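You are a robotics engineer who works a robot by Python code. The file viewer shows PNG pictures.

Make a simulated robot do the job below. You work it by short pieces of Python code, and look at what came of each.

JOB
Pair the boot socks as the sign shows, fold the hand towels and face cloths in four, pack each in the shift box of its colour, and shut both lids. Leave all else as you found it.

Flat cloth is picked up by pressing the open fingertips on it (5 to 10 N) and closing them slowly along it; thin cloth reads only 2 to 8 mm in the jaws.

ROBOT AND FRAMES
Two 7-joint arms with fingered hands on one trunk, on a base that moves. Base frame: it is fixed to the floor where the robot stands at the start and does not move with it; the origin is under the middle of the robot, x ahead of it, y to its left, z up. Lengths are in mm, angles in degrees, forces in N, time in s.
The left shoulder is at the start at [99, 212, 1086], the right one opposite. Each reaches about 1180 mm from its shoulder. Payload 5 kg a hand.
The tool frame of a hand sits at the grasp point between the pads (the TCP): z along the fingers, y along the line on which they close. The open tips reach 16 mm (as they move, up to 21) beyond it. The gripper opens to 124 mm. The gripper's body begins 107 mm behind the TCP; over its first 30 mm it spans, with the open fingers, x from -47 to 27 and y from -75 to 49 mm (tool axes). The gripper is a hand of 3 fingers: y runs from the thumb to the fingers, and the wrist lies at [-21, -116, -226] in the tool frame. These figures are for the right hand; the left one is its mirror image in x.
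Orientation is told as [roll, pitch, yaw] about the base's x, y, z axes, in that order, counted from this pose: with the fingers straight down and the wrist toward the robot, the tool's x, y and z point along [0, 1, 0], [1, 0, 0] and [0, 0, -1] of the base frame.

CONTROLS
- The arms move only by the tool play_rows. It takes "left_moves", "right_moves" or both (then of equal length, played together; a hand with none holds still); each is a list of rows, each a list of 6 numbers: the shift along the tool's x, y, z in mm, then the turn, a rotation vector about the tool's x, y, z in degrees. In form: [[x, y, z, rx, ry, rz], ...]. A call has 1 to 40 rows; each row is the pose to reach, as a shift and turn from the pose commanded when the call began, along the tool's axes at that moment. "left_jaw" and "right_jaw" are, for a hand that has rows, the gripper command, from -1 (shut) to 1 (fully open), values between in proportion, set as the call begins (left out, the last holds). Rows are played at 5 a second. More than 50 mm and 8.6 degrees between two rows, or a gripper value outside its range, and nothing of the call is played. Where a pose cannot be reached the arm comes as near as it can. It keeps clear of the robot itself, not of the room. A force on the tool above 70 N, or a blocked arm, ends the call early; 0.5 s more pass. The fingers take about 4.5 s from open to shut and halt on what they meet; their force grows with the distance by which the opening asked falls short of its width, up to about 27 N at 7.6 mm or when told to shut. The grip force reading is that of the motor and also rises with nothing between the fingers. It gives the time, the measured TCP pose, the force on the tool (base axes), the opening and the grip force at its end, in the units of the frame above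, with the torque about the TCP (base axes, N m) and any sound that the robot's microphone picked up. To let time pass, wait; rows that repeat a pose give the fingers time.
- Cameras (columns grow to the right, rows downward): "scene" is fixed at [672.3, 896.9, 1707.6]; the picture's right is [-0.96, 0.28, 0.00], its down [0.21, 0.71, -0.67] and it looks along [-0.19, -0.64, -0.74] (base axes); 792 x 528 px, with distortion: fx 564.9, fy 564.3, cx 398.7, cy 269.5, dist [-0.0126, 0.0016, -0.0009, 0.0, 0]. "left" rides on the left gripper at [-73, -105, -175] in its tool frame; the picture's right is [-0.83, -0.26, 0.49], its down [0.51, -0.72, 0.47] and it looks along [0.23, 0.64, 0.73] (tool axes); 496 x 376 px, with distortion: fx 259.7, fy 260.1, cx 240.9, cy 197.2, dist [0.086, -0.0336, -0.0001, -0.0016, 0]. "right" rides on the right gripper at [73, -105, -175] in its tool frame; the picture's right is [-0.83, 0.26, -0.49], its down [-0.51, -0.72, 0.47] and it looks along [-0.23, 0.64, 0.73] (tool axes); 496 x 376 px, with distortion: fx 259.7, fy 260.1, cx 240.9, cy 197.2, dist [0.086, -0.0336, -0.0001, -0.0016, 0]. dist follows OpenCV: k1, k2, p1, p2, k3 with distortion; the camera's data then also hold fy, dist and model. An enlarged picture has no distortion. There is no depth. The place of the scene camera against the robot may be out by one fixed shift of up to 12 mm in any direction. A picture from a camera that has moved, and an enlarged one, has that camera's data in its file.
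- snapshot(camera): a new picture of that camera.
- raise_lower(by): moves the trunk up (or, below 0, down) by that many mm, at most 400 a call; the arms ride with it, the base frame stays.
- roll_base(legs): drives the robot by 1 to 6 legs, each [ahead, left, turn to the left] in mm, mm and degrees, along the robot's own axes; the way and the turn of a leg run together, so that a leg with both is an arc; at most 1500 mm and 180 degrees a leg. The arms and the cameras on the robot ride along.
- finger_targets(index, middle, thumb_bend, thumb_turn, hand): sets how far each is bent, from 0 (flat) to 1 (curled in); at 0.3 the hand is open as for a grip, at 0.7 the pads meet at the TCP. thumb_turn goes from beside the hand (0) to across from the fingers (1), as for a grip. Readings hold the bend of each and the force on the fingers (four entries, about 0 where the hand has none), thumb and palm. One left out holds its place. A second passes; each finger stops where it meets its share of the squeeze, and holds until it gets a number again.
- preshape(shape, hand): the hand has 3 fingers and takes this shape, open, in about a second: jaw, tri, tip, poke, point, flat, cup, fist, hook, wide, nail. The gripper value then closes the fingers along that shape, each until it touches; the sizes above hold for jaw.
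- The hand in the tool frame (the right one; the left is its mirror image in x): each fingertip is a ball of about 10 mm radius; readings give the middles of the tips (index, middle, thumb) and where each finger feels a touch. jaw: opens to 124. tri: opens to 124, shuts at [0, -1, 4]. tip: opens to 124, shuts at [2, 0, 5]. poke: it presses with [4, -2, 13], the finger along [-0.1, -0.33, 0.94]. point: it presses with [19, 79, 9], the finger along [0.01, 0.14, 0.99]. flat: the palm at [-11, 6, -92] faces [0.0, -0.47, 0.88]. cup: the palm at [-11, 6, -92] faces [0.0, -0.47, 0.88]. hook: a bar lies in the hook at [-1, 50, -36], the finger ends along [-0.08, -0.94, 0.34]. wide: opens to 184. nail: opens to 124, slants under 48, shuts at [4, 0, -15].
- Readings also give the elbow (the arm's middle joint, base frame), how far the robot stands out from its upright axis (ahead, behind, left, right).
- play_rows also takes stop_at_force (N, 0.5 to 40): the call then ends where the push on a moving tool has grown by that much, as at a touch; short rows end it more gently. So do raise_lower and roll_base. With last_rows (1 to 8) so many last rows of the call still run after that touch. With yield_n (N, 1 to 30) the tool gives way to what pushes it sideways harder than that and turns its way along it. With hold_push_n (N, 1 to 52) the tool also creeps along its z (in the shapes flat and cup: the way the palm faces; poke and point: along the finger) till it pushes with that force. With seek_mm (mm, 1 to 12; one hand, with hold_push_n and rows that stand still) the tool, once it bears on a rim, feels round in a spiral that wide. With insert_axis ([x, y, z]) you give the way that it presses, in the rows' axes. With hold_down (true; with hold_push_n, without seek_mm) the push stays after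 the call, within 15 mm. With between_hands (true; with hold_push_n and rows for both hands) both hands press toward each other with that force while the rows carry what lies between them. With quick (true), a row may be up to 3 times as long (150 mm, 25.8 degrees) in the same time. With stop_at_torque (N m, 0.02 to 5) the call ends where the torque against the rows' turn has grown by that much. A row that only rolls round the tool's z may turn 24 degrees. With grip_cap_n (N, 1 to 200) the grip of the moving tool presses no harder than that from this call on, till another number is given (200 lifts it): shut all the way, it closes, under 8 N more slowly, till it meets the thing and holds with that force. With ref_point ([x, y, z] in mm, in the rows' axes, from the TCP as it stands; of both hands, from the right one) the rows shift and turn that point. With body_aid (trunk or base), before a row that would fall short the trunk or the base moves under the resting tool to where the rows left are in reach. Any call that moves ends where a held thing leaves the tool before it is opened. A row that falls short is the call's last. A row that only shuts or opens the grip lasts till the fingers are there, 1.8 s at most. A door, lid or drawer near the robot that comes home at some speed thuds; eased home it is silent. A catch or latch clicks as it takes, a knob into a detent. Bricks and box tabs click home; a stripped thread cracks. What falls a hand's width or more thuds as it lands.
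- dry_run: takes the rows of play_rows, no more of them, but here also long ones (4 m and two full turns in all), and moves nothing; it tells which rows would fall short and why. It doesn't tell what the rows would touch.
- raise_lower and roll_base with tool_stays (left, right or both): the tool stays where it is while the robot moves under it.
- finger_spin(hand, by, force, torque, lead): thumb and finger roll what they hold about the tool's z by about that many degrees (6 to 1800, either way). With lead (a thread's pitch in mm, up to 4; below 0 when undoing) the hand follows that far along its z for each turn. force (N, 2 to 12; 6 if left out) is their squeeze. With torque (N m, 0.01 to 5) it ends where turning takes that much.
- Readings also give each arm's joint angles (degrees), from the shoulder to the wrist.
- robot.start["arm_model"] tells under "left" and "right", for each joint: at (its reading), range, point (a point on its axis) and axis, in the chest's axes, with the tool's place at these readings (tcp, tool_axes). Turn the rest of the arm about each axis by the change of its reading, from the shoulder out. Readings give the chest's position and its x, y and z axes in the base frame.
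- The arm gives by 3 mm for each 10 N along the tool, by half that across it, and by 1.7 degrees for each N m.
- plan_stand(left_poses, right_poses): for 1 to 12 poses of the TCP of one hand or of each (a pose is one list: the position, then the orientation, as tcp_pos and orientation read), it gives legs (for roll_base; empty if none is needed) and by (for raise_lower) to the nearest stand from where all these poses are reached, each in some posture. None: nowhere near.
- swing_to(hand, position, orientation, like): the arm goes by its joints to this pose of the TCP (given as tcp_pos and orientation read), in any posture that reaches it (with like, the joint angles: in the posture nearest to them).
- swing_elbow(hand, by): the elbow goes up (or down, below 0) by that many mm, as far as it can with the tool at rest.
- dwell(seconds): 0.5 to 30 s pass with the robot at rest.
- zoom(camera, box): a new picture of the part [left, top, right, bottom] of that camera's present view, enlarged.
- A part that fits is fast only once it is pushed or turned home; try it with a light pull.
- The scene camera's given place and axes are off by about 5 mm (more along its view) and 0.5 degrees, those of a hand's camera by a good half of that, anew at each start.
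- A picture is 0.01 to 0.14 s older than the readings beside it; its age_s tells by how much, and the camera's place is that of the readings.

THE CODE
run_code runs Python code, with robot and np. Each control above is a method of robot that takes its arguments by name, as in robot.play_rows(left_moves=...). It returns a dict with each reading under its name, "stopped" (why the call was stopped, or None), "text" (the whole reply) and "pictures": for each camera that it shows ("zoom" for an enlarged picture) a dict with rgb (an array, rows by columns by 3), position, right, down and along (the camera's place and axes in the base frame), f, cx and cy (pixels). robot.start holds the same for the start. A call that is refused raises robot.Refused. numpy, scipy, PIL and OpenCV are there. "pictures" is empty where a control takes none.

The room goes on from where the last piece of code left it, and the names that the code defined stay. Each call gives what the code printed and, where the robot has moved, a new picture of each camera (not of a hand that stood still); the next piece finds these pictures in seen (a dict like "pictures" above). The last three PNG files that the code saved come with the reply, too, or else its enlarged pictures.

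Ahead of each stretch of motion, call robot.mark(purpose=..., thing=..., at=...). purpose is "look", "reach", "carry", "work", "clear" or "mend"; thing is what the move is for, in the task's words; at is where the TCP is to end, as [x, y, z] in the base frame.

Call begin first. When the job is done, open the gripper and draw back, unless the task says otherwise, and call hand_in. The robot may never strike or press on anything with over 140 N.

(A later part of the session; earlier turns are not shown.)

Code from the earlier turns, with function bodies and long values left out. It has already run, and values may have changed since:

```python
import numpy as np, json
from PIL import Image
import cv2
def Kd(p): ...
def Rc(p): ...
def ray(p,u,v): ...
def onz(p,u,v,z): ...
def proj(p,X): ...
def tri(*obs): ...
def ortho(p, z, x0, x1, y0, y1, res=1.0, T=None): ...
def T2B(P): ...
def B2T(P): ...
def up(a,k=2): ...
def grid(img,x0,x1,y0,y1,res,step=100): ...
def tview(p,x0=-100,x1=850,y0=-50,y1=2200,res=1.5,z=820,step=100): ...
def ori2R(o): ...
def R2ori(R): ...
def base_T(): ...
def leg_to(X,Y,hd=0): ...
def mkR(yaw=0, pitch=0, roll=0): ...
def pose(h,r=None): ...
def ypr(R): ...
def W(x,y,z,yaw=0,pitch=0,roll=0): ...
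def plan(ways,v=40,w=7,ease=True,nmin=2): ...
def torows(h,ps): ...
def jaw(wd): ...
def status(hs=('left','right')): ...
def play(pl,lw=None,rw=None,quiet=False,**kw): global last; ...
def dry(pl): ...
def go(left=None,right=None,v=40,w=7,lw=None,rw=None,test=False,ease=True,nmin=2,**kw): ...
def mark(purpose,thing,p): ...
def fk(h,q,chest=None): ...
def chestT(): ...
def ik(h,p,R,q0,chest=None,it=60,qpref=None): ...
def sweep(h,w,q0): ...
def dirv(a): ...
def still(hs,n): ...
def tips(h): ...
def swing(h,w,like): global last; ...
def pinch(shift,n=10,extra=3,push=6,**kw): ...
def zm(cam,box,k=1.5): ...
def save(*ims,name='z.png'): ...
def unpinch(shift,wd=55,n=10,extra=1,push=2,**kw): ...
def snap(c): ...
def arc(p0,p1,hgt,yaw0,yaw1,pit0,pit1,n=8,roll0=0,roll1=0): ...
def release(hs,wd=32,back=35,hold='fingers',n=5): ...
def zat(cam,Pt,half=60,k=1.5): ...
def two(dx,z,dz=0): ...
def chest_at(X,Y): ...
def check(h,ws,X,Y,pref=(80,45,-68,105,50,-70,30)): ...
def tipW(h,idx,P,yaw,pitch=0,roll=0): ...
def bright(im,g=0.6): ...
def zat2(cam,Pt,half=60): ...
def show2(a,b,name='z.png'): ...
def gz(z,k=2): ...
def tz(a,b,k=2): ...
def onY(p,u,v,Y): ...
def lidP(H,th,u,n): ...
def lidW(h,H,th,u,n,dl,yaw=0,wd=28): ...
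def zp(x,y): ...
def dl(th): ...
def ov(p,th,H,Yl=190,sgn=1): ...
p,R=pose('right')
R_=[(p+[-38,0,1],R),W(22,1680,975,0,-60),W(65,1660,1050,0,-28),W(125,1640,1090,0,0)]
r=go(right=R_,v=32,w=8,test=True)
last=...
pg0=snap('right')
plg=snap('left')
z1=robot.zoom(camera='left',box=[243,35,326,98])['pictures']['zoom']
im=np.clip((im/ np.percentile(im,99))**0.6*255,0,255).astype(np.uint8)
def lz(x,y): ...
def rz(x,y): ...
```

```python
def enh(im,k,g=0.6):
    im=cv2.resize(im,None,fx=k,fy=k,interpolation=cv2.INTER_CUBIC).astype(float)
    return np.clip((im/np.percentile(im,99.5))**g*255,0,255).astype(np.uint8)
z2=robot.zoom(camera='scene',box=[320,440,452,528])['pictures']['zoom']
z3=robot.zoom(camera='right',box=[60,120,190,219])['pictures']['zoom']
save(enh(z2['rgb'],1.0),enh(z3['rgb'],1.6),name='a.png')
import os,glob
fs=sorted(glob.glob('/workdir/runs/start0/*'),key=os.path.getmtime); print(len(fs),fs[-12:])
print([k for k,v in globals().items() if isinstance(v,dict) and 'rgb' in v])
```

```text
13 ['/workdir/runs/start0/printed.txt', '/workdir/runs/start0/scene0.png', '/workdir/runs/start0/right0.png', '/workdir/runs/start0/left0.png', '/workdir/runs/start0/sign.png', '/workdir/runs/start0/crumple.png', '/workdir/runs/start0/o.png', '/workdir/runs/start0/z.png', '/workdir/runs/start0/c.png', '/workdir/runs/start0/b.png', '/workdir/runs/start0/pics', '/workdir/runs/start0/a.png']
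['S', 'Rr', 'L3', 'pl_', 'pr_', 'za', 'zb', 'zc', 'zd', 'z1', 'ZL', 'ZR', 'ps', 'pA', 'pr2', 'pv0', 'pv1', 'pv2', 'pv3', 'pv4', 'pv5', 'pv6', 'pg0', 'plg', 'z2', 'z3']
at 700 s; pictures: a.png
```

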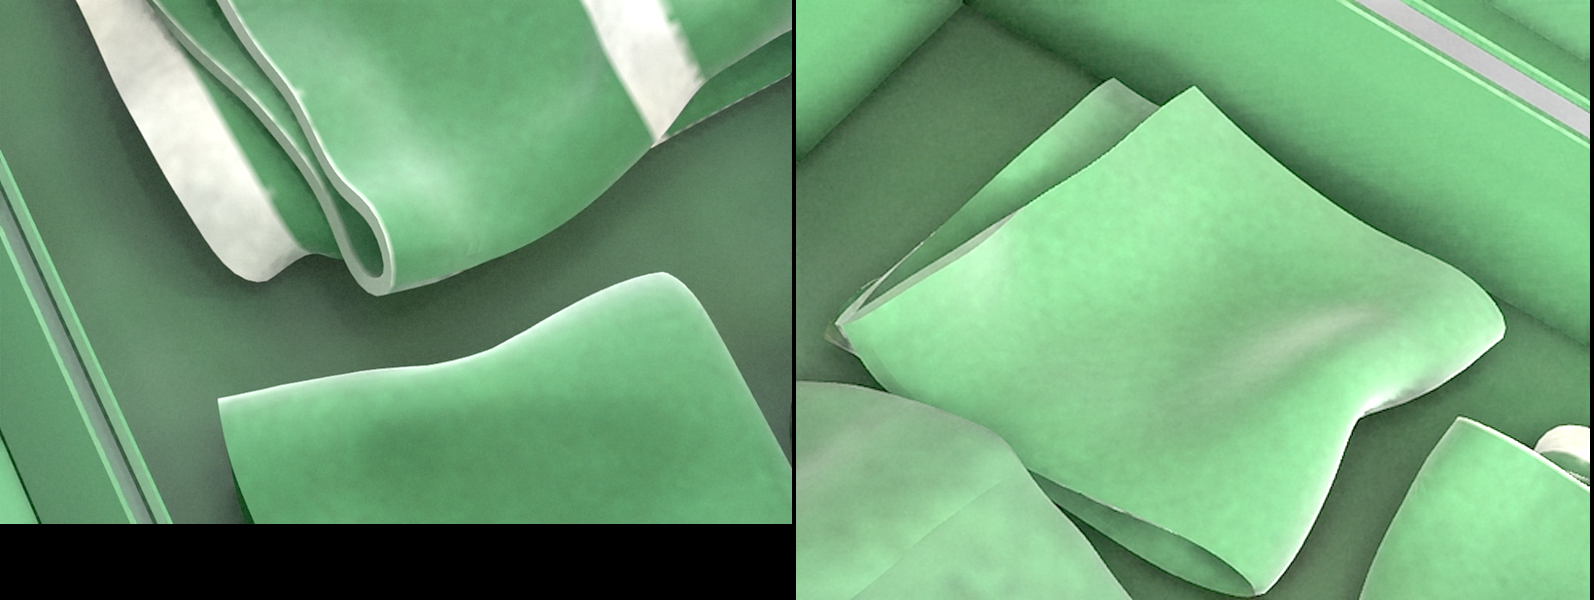

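```python
fs=sorted(glob.glob('/workdir/runs/start0/pics/*'),key=os.path.getmtime); print(len(fs)); print([os.path.basename(f) for f in fs[:10]], [os.path.basename(f) for f in fs[-10:]])
```

```text
1658
['011_zoom.png', '321_left.json', '459_right.png', '001_scene.png', '786_zoom.png', '178_left.png', '273_left.json', '404_zoom.png', '266_left.png', '014_left.png'] ['086_zoom.png', '294_zoom.png', '082_scene.json', '733_scene.png', '212_right.png', '640_zoom.png', '542_zoom.png', '344_right.json', '439_right.json', '793_scene.json']
at 700 s; pictures: none, as the robot has not moved
```

```python
import json
js=sorted(glob.glob('/workdir/runs/start0/pics/*.json'))
print(json.load(open(js[300])))
out=[]
for f in js:
    d=json.load(open(f)); 
    if 'position' in d and 'scene' not in f:
        P=B2T(d['position'])
        if 0<P[1]<620 and P[2]<1500 and 330<int(os.path.basename(f)[:3])<520: out.append((os.path.basename(f)[:-5],P.round(0).astype(int).tolist()))
print(out)
```

```text
{'position': [311.3, 1440.6, 1187.1], 'right': [0.8424, -0.2188, 0.4924], 'down': [0.0456, -0.8816, -0.4699], 'along': [0.5368, 0.4182, -0.7327], 'f': 951.9, 'cx': 742.7, 'cy': 693.3, 'age_s': 0.045}
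[('367_right', [180, 220, 1188]), ('368_right', [180, 220, 1188]), ('371_zoom', [184, 218, 1066]), ('372_right', [184, 219, 1066]), ('373_right', [184, 219, 1066]), ('377_zoom', [181, 165, 1010]), ('378_right', [181, 165, 1010]), ('379_right', [181, 165, 1010]), ('383_right', [160, 227, 1202]), ('384_right', [160, 227, 1202]), ('385_zoom', [160, 227, 1202]), ('386_right', [160, 227, 1202]), ('387_zoom', [160, 227, 1202]), ('388_zoom', [160, 227, 1202]), ('393_right', [280, 609, 1186]), ('394_zoom', [280, 609, 1186]), ('395_right', [280, 609, 1186]), ('398_right', [280, 609, 1186]), ('399_zoom', [280, 609, 1186]), ('405_right', [281, 601, 1185]), ('406_zoom', [281, 601, 1185]), ('407_right', [281, 601, 1185]), ('414_right', [281, 601, 1185]), ('415_zoom', [281, 601, 1185]), ('416_right', [281, 601, 1185]), ('418_right', [281, 601, 1185]), ('420_zoom', [281, 601, 1185]), ('439_right', [182, 521, 1062]), ('440_right', [182, 521, 1062]), ('441_right', [182, 521, 1062]), ('442_zoom', [182, 521, 1062]), ('449_right', [182, 520, 1062]), ('450_right', [182, 520, 1062]), ('454_right', [253, 571, 1138]), ('455_right', [253, 571, 1138])]
at 700 s; pictures: none, as the robot has not moved
```

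```python
def ld(n): return np.array(Image.open('/workdir/runs/start0/pics/'+n+'.png').convert('RGB'))
save(enh(ld('367_right'),1.5),enh(ld('371_zoom'),1.5),name='a.png')
save(enh(ld('377_zoom'),1.5),enh(ld('385_zoom'),1.5),name='b.png')
save(enh(ld('387_zoom'),1.5),enh(ld('388_zoom'),1.5),name='c.png')
```

```text
at 700 s; pictures: a.png, b.png, c.png
```

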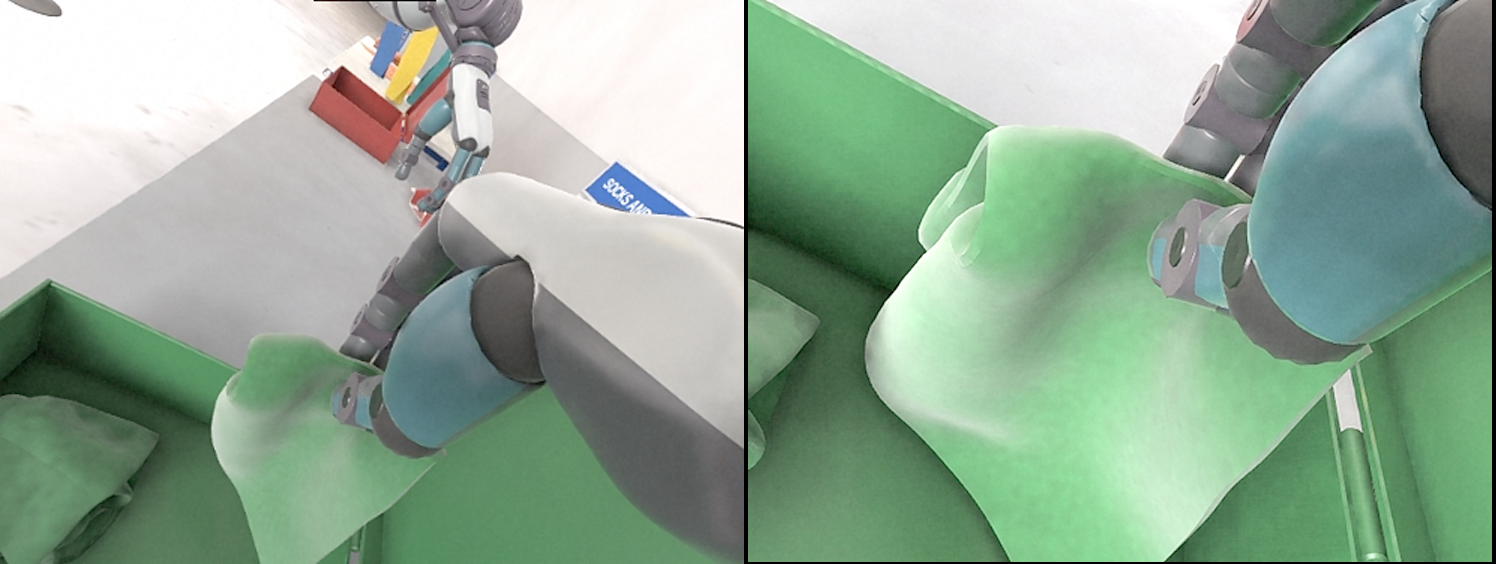

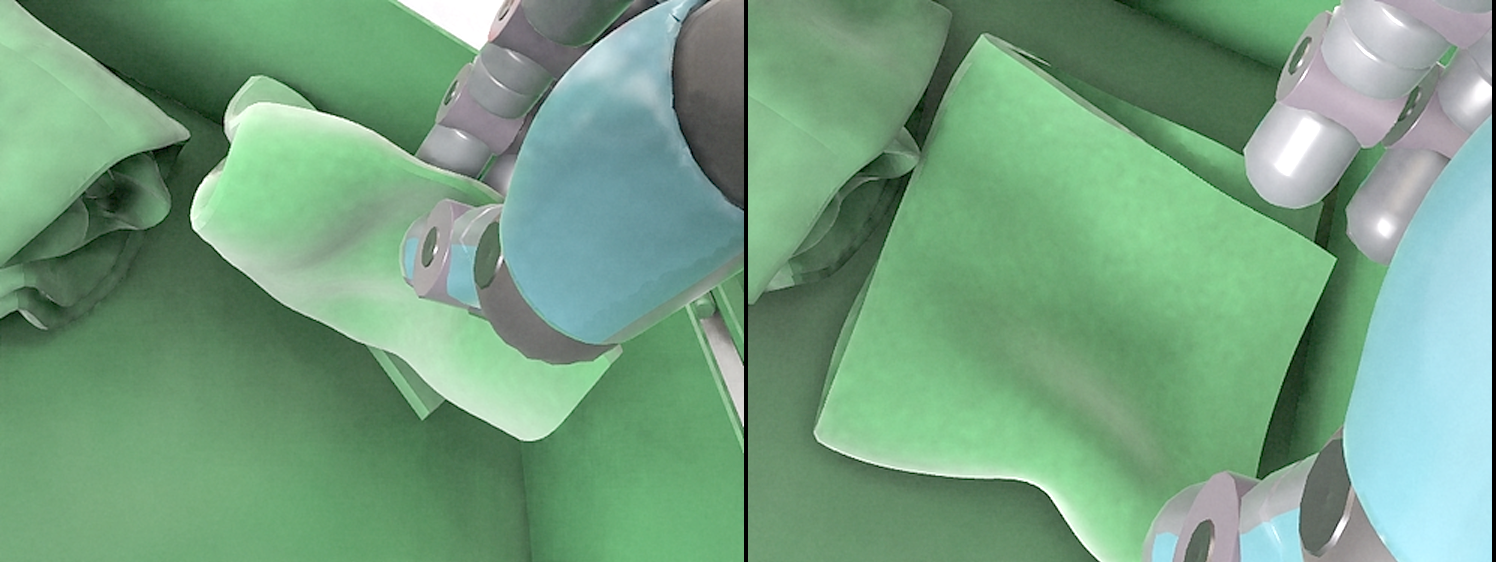

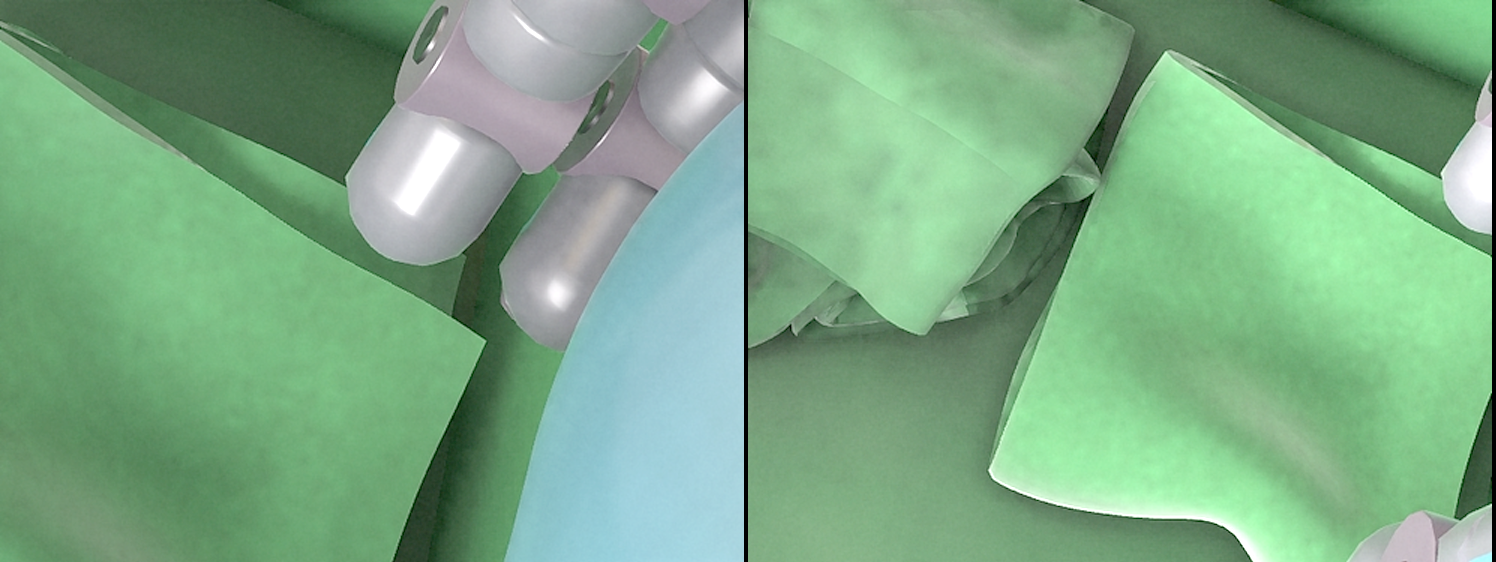

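```python
d=json.load(open('/workdir/runs/start0/pics/377_zoom.json')); print(d)
def rayd(d,u,v):
    r=np.array(d['along'])+np.array(d['right'])*(u-d['cx'])/d['f']+np.array(d['down'])*(v-d['cy'])/d['f']; return np.array(d['position']),r
for u,v in [(422,418),(368,348),(442,400)]:
    o,r=rayd(d,u/1.5,v/1.5); print(B2T(o+r*(829-o[2])/r[2]).round(0))
```

```text
{'position': [543.1, 493.2, 1010.3], 'right': [0.8128, 0.1742, 0.5559], 'down': [0.5816, -0.2961, -0.7577], 'along': [0.0326, 0.9391, -0.342], 'f': 512.6, 'cx': 305.7, 'cy': 33.7, 'age_s': 0.039}
[289. 342. 829.]
[267. 359. 829.]
[297. 352. 829.]
at 700 s; pictures: none, as the robot has not moved
```

```python
hov=[W(170,255,1030,45,-8),W(256,300,945,90,-14)]
rest=[W(256,298,850,90,-18),W(256,330,990,90,-20),W(256,412,985,90,-28),W(256,362,938,90,-28),W(256,296,860,90,-22)]
r=go(right=hov+rest,v=40,w=8,test=True); print(r['text'][:300])
if 'every row' in r['text']:
    mark('mend','green face cloth',[256,298,850])
    go(right=hov,v=36,w=8,rw=50)
    pr_=snap('right')
    save(enh(tview(pr_,150,370,200,460,0.35,z=838,step=20),1,0.7),name='a.png')
```

```text
dry 26 rows: every row is in reach
right fingertips at the last pose, as now bent (base frame): [[574.0, 659.0, 864.0], [598.0, 665.0, 865.0], [593.0, 615.0, 846.0]]
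every row is in reach
right fingertips at the last pose, as now bent (base frame): [[574.0, 659.0, 864.0], [598.0, 665.0, 865.0], [593.0, 615.0, 846.0]]
t 703.4 stopped: None
 right: p[255.3 300.3 945.3] ypr[ 90.1 -14.1   0.2] F[-0.6  0.4  0.3] w 47.9 g 0.0 ff [0.1, 0.0, 0.0, 0.0, 0.0, 0.0] elb[-120.2  -61.6 1133. ] q[ 86  22 -64  61 109 -69 -68]
  > right joints allow a turn about the tool's z of: [230.0, -60.0]
at 703 s; pictures: scene, right, a.png
```

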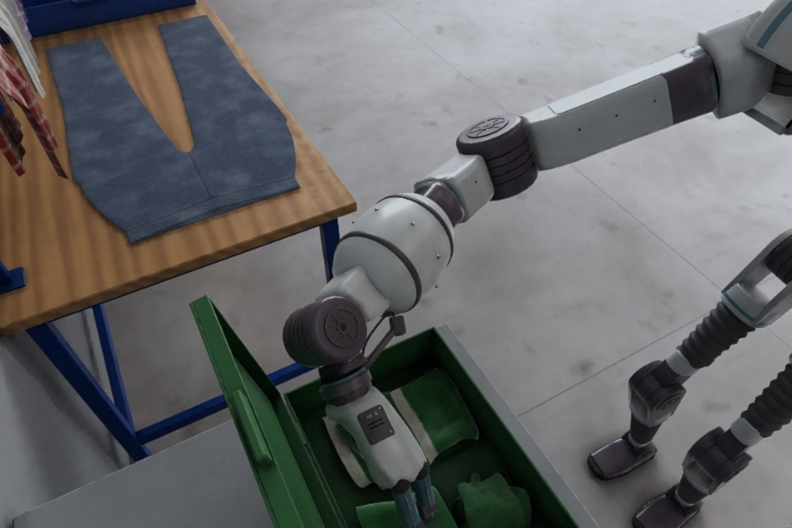

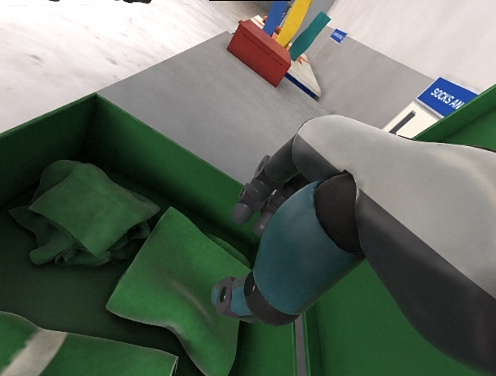

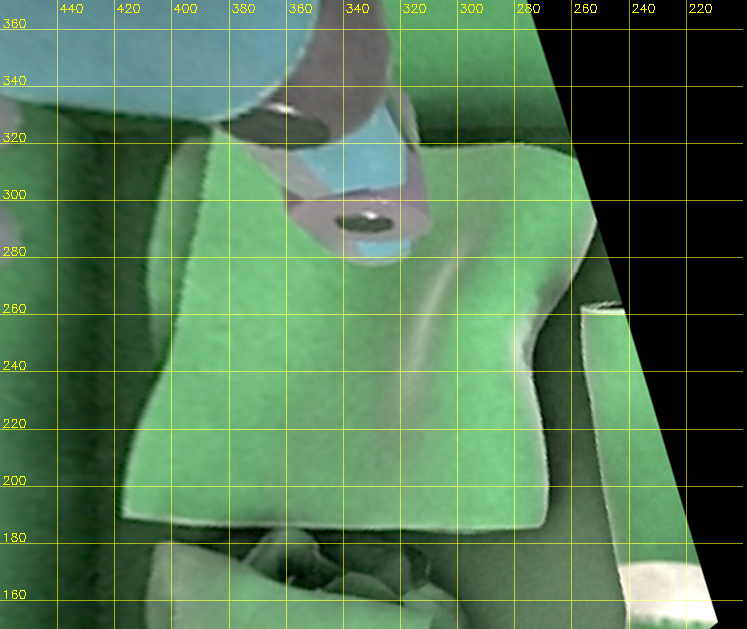

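```python
w1=tipW('right',2,[252,262,872],90,-17); w2=tipW('right',2,[252,262,843],90,-17)
go(right=[w1,w2],v=15,w=5,quiet=True)
play(still(['right'],5),hold_push_n=3)
print(tips('right'))
a=enh(robot.zoom(camera='right',box=[100,190,340,372])['pictures']['zoom']['rgb'],1.4,0.7)
pinch({'right':[0,14,0]},n=8,extra=3,push=4)
print(tips('right'))
b=enh(robot.zoom(camera='right',box=[100,190,340,372])['pictures']['zoom']['rgb'],1.4,0.7); save(a,b,name='a.png')
```

```text
t 706.6 stopped: None
 right: p[253.2 295.6 854.2] ypr[ 89.7 -16.7  -0.2] F[-0.3 -0.3  2.9] w 48.2 g 0.1 ff [0.0, 0.0, 0.0, 0.0, 0.0, 0.1] elb[-134.8  -45.1 1089. ] q[ 80  20 -62  54 110 -66 -77]
  > left_mean force: [0.39, 0.24, -0.26]
  > right_mean force: [-0.44, 0.02, 1.21]
  > right joints allow a turn about the tool's z of: [240.0, -40.0]
[[245.  331.  859.3]
 [269.3 330.3 859.5]
 [252.7 261.9 839.8]]
t 709.3 stopped: None
 right: p[252.8 309.9 853.3] ypr[ 89.8 -16.7  -0.2] F[-1.8 -2.3  3.3] w 5.0 g 26.9 ff [0.0, 0.1, 0.0, 0.1, 0.1, 0.0] elb[-132.1  -36.5 1087. ] q[ 80  19 -62  54 109 -66 -77]
  > left_mean force: [0.32, 0.26, -0.29]
  > right_mean force: [-0.39, -1.99, 3.37]
  > right joints allow a turn about the tool's z of: [230.0, -40.0]
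[[248.4 316.8 849.8]
 [268.9 317.8 851.1]
 [253.2 289.8 843.3]]
at 709 s; pictures: scene, right, a.png
```

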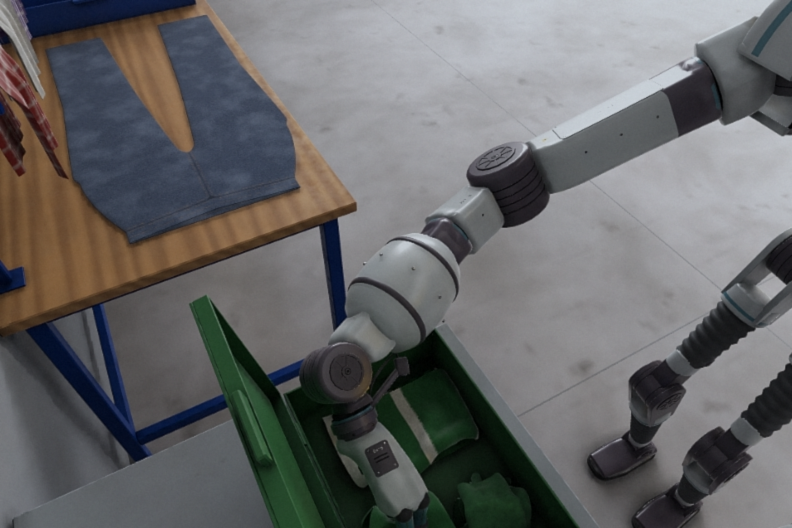

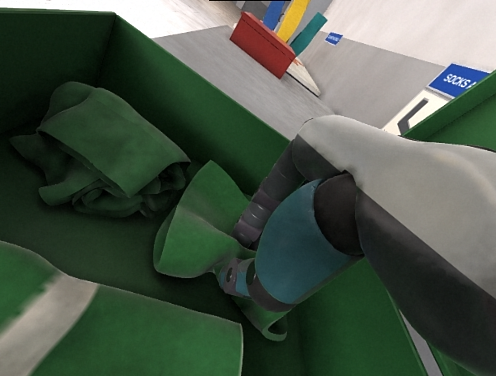

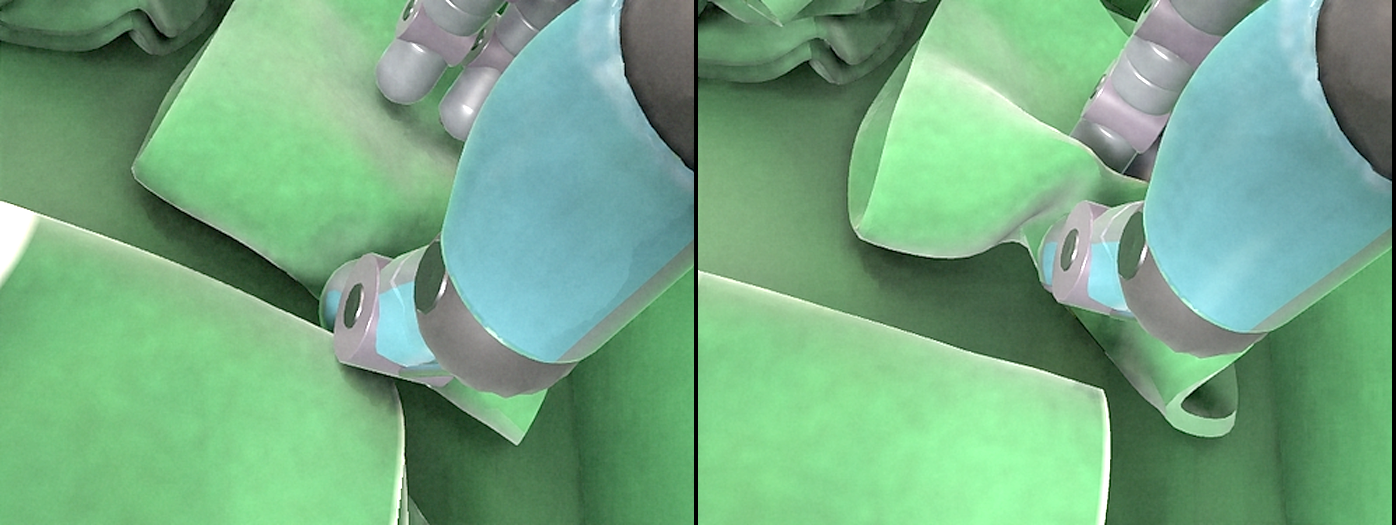

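```python
go(right=[W(253,316,880,90,-16),W(254,326,915,90,-16)],v=14,w=5)
a=enh(robot.zoom(camera='right',box=[100,170,370,375])['pictures']['zoom']['rgb'],1.5,0.7)
b=enh(robot.zoom(camera='left',box=[235,0,385,114])['pictures']['zoom']['rgb'],1.5,0.7); save(a,b,name='a.png')
```

```text
t 711.0 stopped: None
 right: p[254.5 326.3 914.1] ypr[ 89.8 -16.2   0.1] F[-0.5  0.6  0. ] w 0.0 g 27.5 ff [0.0, 0.1, 0.1, 0.0, 0.0, 0.0] elb[-122.9  -41.5 1109.1] q[ 83  20 -62  59 108 -67 -70]
  > right joints allow a turn about the tool's z of: [240.0, -50.0]
at 711 s; pictures: scene, right, a.png
```

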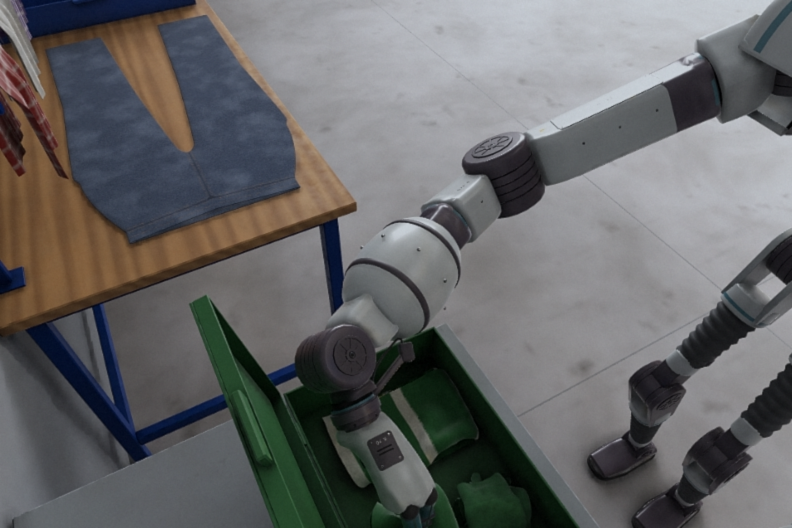

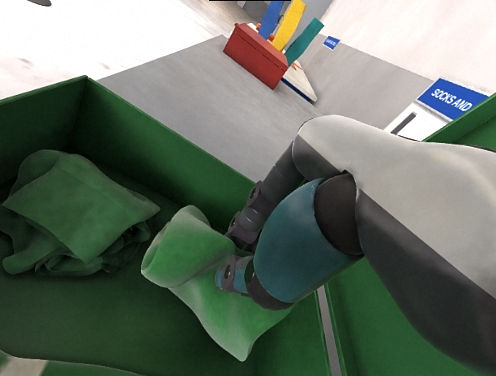

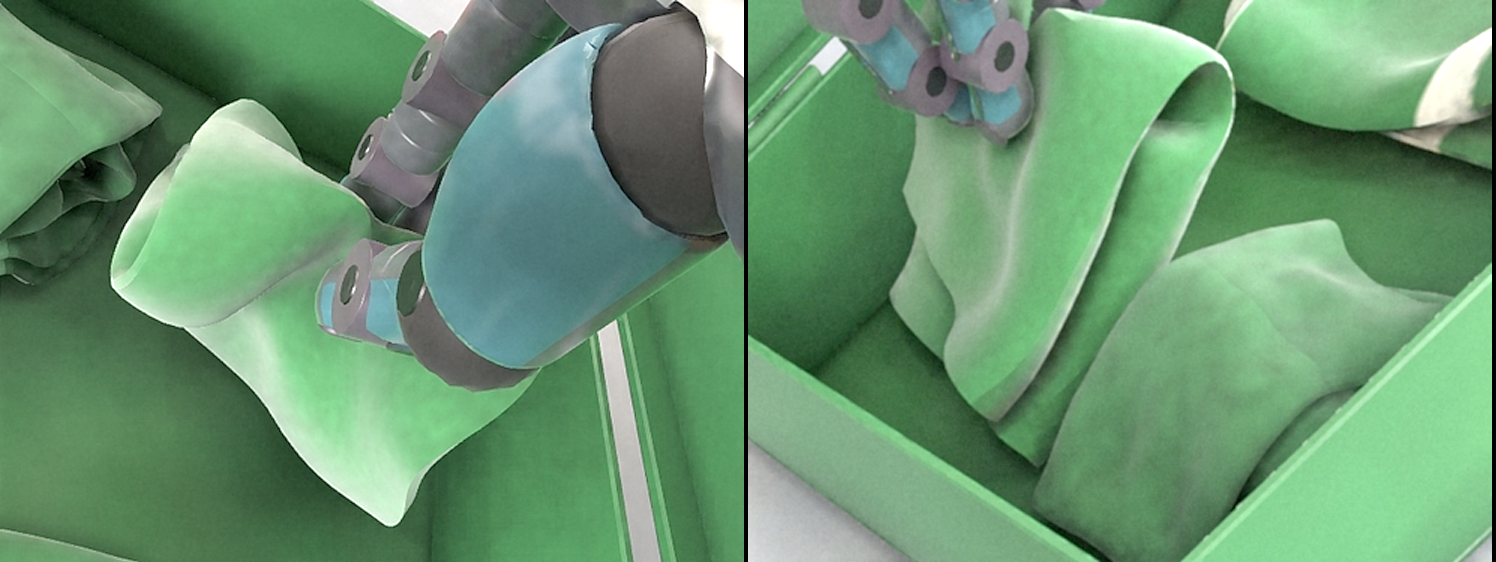

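```python
go(right=[W(254,345,965,90,-18),W(254,372,1000,90,-20)],v=18,w=5)
a=enh(robot.zoom(camera='right',box=[100,170,370,375])['pictures']['zoom']['rgb'],1.5,0.7)
b=enh(robot.zoom(camera='left',box=[205,0,385,136])['pictures']['zoom']['rgb'],1.5,0.7); save(a,b,name='a.png')
```

```text
t 713.0 stopped: None
 right: p[253.4 372.6 999.7] ypr[ 90.5 -20.   -0.2] F[-0.7  0.6 -0.6] w 0.0 g 27.1 ff [0.1, 0.0, 0.1, 0.0, 0.1, 0.0] elb[-107.6  -33.5 1138.2] q[ 87  18 -61  62 110 -66 -64]
  > right joints allow a turn about the tool's z of: [230.0, -60.0]
at 713 s; pictures: scene, right, a.png
```

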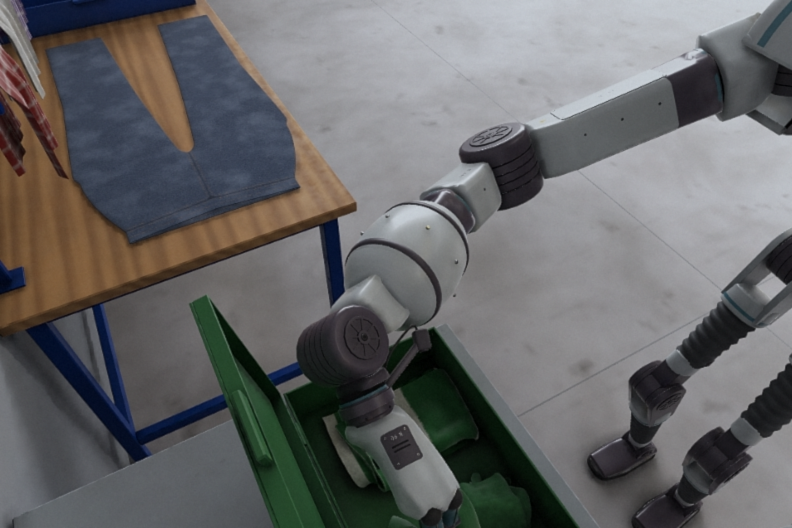

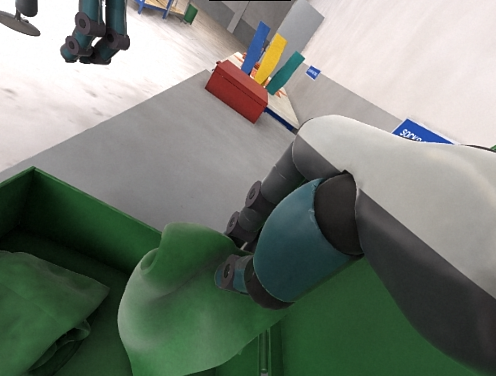

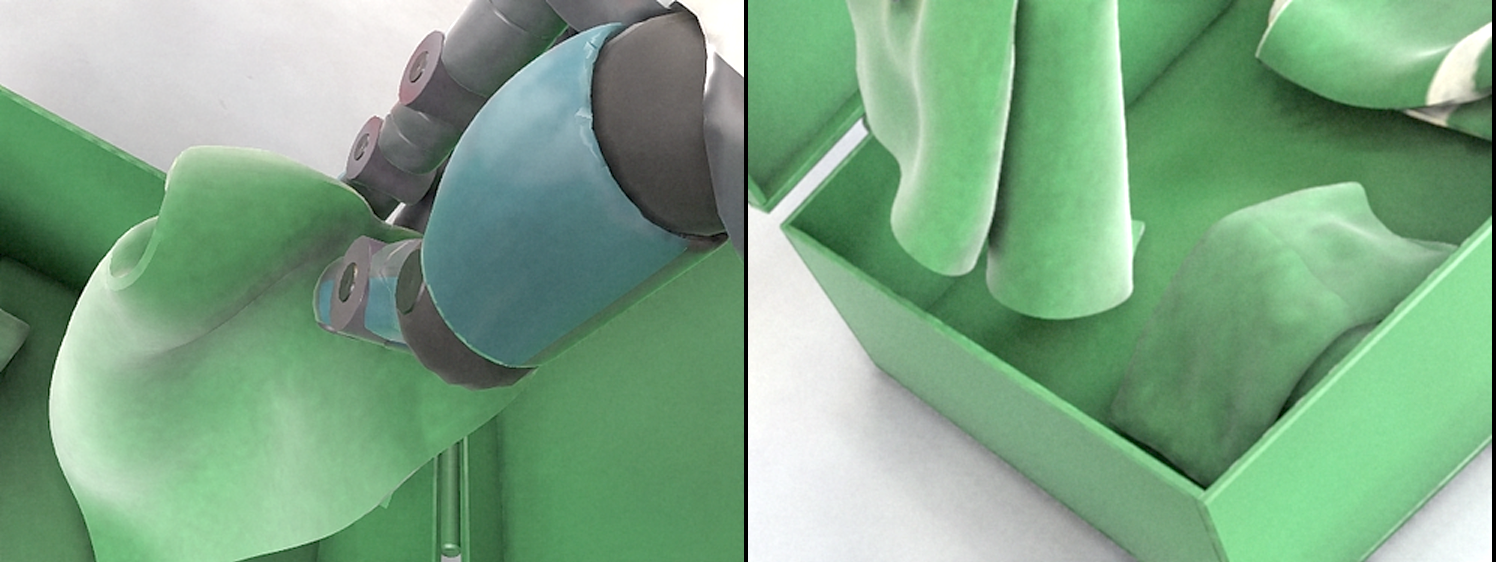

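```python
plg2=snap('left')
def onX(p,u,v,X):
    a=B2T(onz(p,u,v,1000)); b=B2T(onz(p,u,v,800)); t=(X-a[0])/(b[0]-a[0]); return a+(b-a)*t
def lz2(x,y): return (205+(x-748)/744*180, y/564*136)
for nm,(x,y) in dict(top_front=(955,274),low_front=(1065,318),low_frontR=(1132,295),corner=(1142,222),top_back=(862,105)).items():
    print(nm,[onX(plg2,*lz2(x,y),X).round(0) for X in (195,215,235,270,300)])
save(enh(robot.zoom(camera='scene',box=[340,448,460,528])['pictures']['zoom']['rgb'],1.0,0.7),enh(robot.zoom(camera='right',box=[100,230,292,376])['pictures']['zoom']['rgb'],1.4,0.8),name='a.png')
```

```text
top_front [array([195., 420., 932.]), array([215., 414., 917.]), array([235., 407., 903.]), array([270., 395., 878.]), array([300., 384., 856.])]
low_front [array([195., 391., 883.]), array([215., 382., 866.]), array([235., 373., 848.]), array([270., 358., 818.]), array([300., 345., 792.])]
low_frontR [array([195., 362., 867.]), array([215., 352., 849.]), array([235., 342., 830.]), array([270., 324., 799.]), array([300., 308., 771.])]
corner [array([195., 349., 889.]), array([215., 338., 872.]), array([235., 327., 855.]), array([270., 307., 825.]), array([300., 291., 800.])]
top_back [array([195., 422., 995.]), array([215., 415., 985.]), array([235., 409., 974.]), array([270., 397., 956.]), array([300., 387., 940.])]
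at 714 s; pictures: a.png
```

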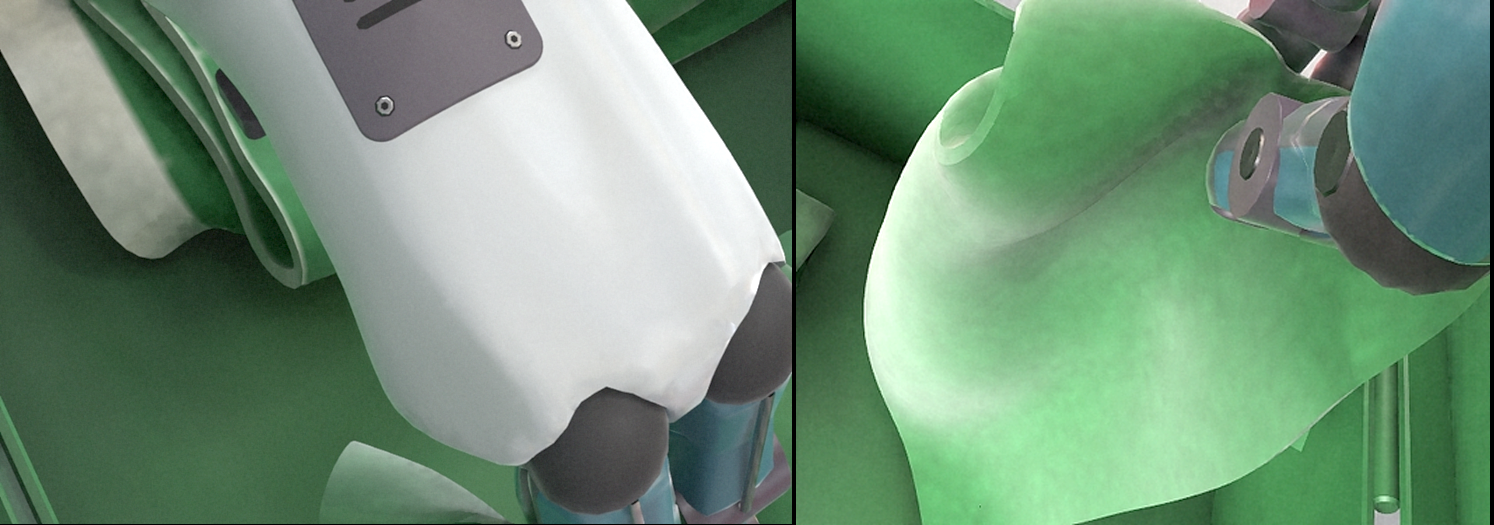

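```python
X0=254
A=[W(X0,415,995,90,-24),W(X0,430,982,90,-25),W(X0,428,968,90,-25),W(X0,385,958,90,-28),W(X0,332,945,90,-30)]
mark('mend','green face cloth',[X0,312,858])
go(right=A,v=14,w=5)
a=enh(robot.zoom(camera='right',box=[100,170,370,375])['pictures']['zoom']['rgb'],1.5,0.7)
b=enh(robot.zoom(camera='left',box=[225,0,375,114])['pictures']['zoom']['rgb'],1.5,0.7); save(a,b,name='a.png')
```

```text
t 717.2 stopped: None
 right: p[253.4 331.8 945.2] ypr[ 89.7 -30.    0. ] F[-0.3  0.8 -0.1] w 0.0 g 26.5 ff [0.1, 0.1, 0.0, 0.1, 0.1, 0.0] elb[-137.5  -47.7 1085.1] q[ 79  20 -54  58 117 -67 -77]
  > right joints allow a turn about the tool's z of: [50.0, -60.0]
at 718 s; pictures: scene, right, a.png
```

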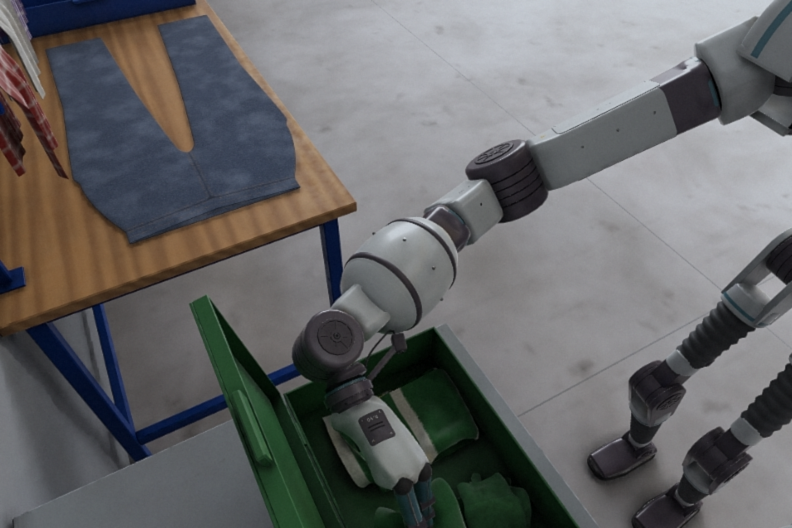

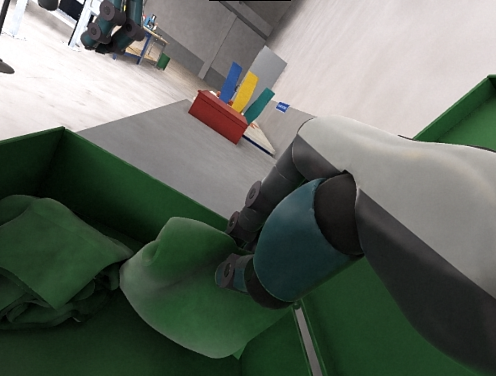

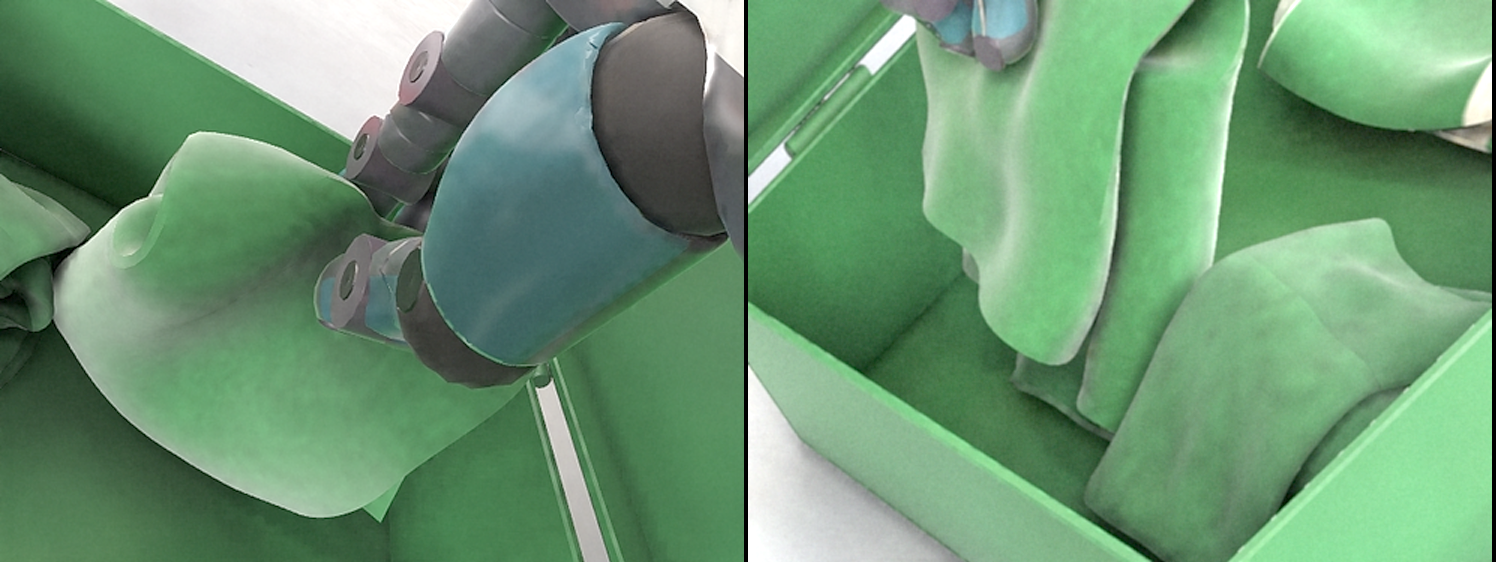

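```python
b=enh(robot.zoom(camera='left',box=[255,35,338,98])['pictures']['zoom']['rgb'],1.6,0.55)
a=enh(robot.zoom(camera='right',box=[180,300,280,376])['pictures']['zoom']['rgb'],1.3,0.6); save(b,a,name='a.png')
plg2=snap('left'); pr_=snap('right')
def lz3(x,y): return (225+(x-748)/744*150, y/564*114)
print([B2T(onz(plg2,*lz3(x,y),828)).round(0) for x,y in [(1012,385),(1018,355),(1105,438),(965,280)]])
print([B2T(onz(pr_,100+383/744*270,170+520/564*205,z)).round(0) for z in (828,850,880,910)])
```

```text
[array([263., 368., 828.]), array([273., 357., 828.]), array([208., 368., 828.]), array([329., 341., 828.])]
[array([328., 343., 828.]), array([313., 324., 850.]), array([293., 298., 880.]), array([272., 272., 910.])]
at 718 s; pictures: a.png
```

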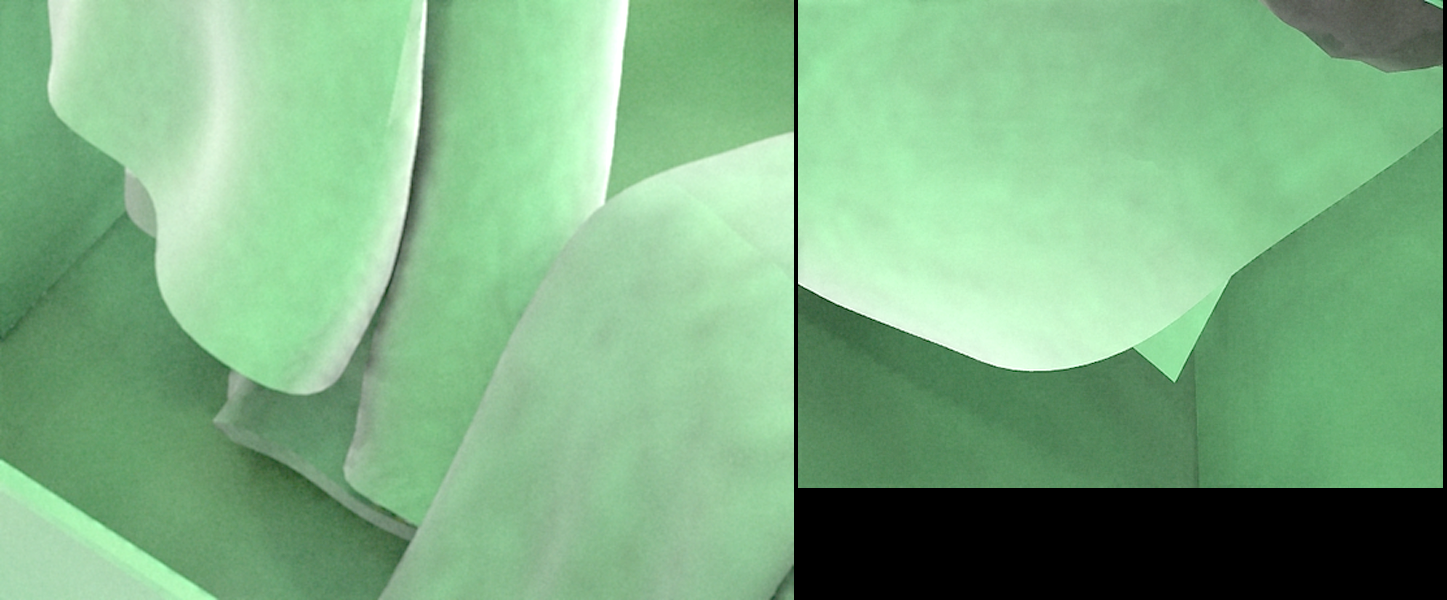

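```python
names=sorted(os.path.basename(f)[:-4] for f in glob.glob('/workdir/runs/start0/pics/*.png'))
sel=[n for n in names if 325<=int(n[:3])<=366 and 'scene' not in n]; print(sel)
ims=[]
for n in sel:
    im=cv2.resize(ld(n),(310,235)); cv2.putText(im,n,(4,16),0,0.5,(255,255,0),1); ims.append(im)
while len(ims)%5: ims.append(np.zeros_like(ims[0]))
Image.fromarray(np.vstack([np.hstack(ims[i:i+5]) for i in range(0,len(ims),5)])).save('a.png')
```

```text
['326_zoom', '327_zoom', '328_left', '328_right', '331_left', '332_right', '333_left', '333_right', '336_left', '337_right', '338_left', '338_right', '343_left', '344_right', '345_left', '345_right', '347_left', '348_zoom', '350_left', '351_right', '352_left', '353_zoom', '354_left', '354_right', '359_zoom', '360_left', '361_zoom', '362_left', '362_right']
at 718 s; pictures: a.png
```

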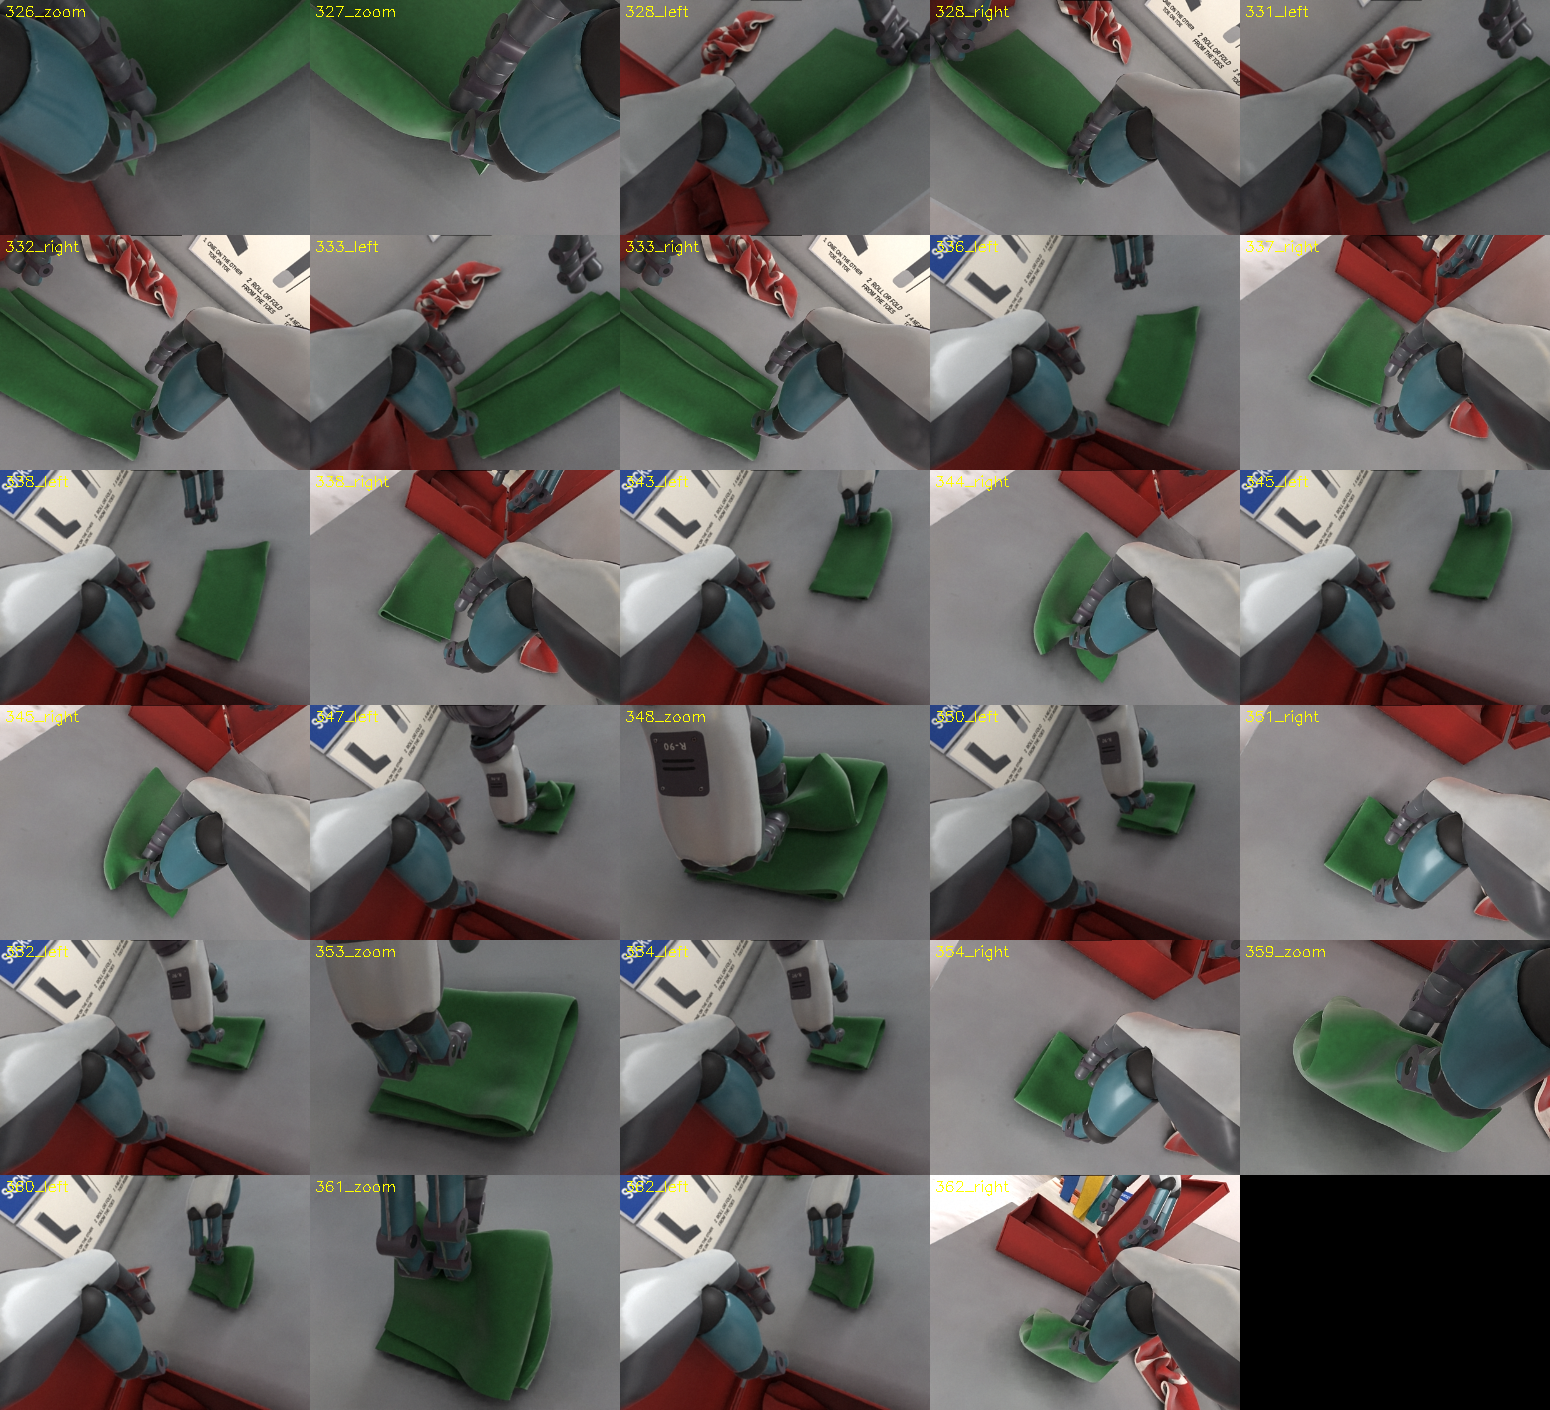

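```python
go(right=[W(X0,305,941,90,-30),W(X0,284,934,88,-30)],v=10,w=5)
b=enh(robot.zoom(camera='left',box=[255,15,375,106])['pictures']['zoom']['rgb'],1.55,0.55)
a=enh(robot.zoom(camera='right',box=[100,190,345,376])['pictures']['zoom']['rgb'],1.5,0.7); save(b,a,name='a.png')
```

```text
t 719.3 stopped: None
 right: p[255.  283.8 934.2] ypr[ 88.2 -29.7   0.1] F[-0.4  0.4 -0.3] w 0.0 g 26.9 ff [0.0, 0.0, 0.0, 0.0, 0.1, 0.0] elb[-149.1  -73.5 1082.9] q[ 78  23 -54  59 118 -68 -78]
  > right joints allow a turn about the tool's z of: [50.0, -90.0]
at 719 s; pictures: scene, right, a.png
```

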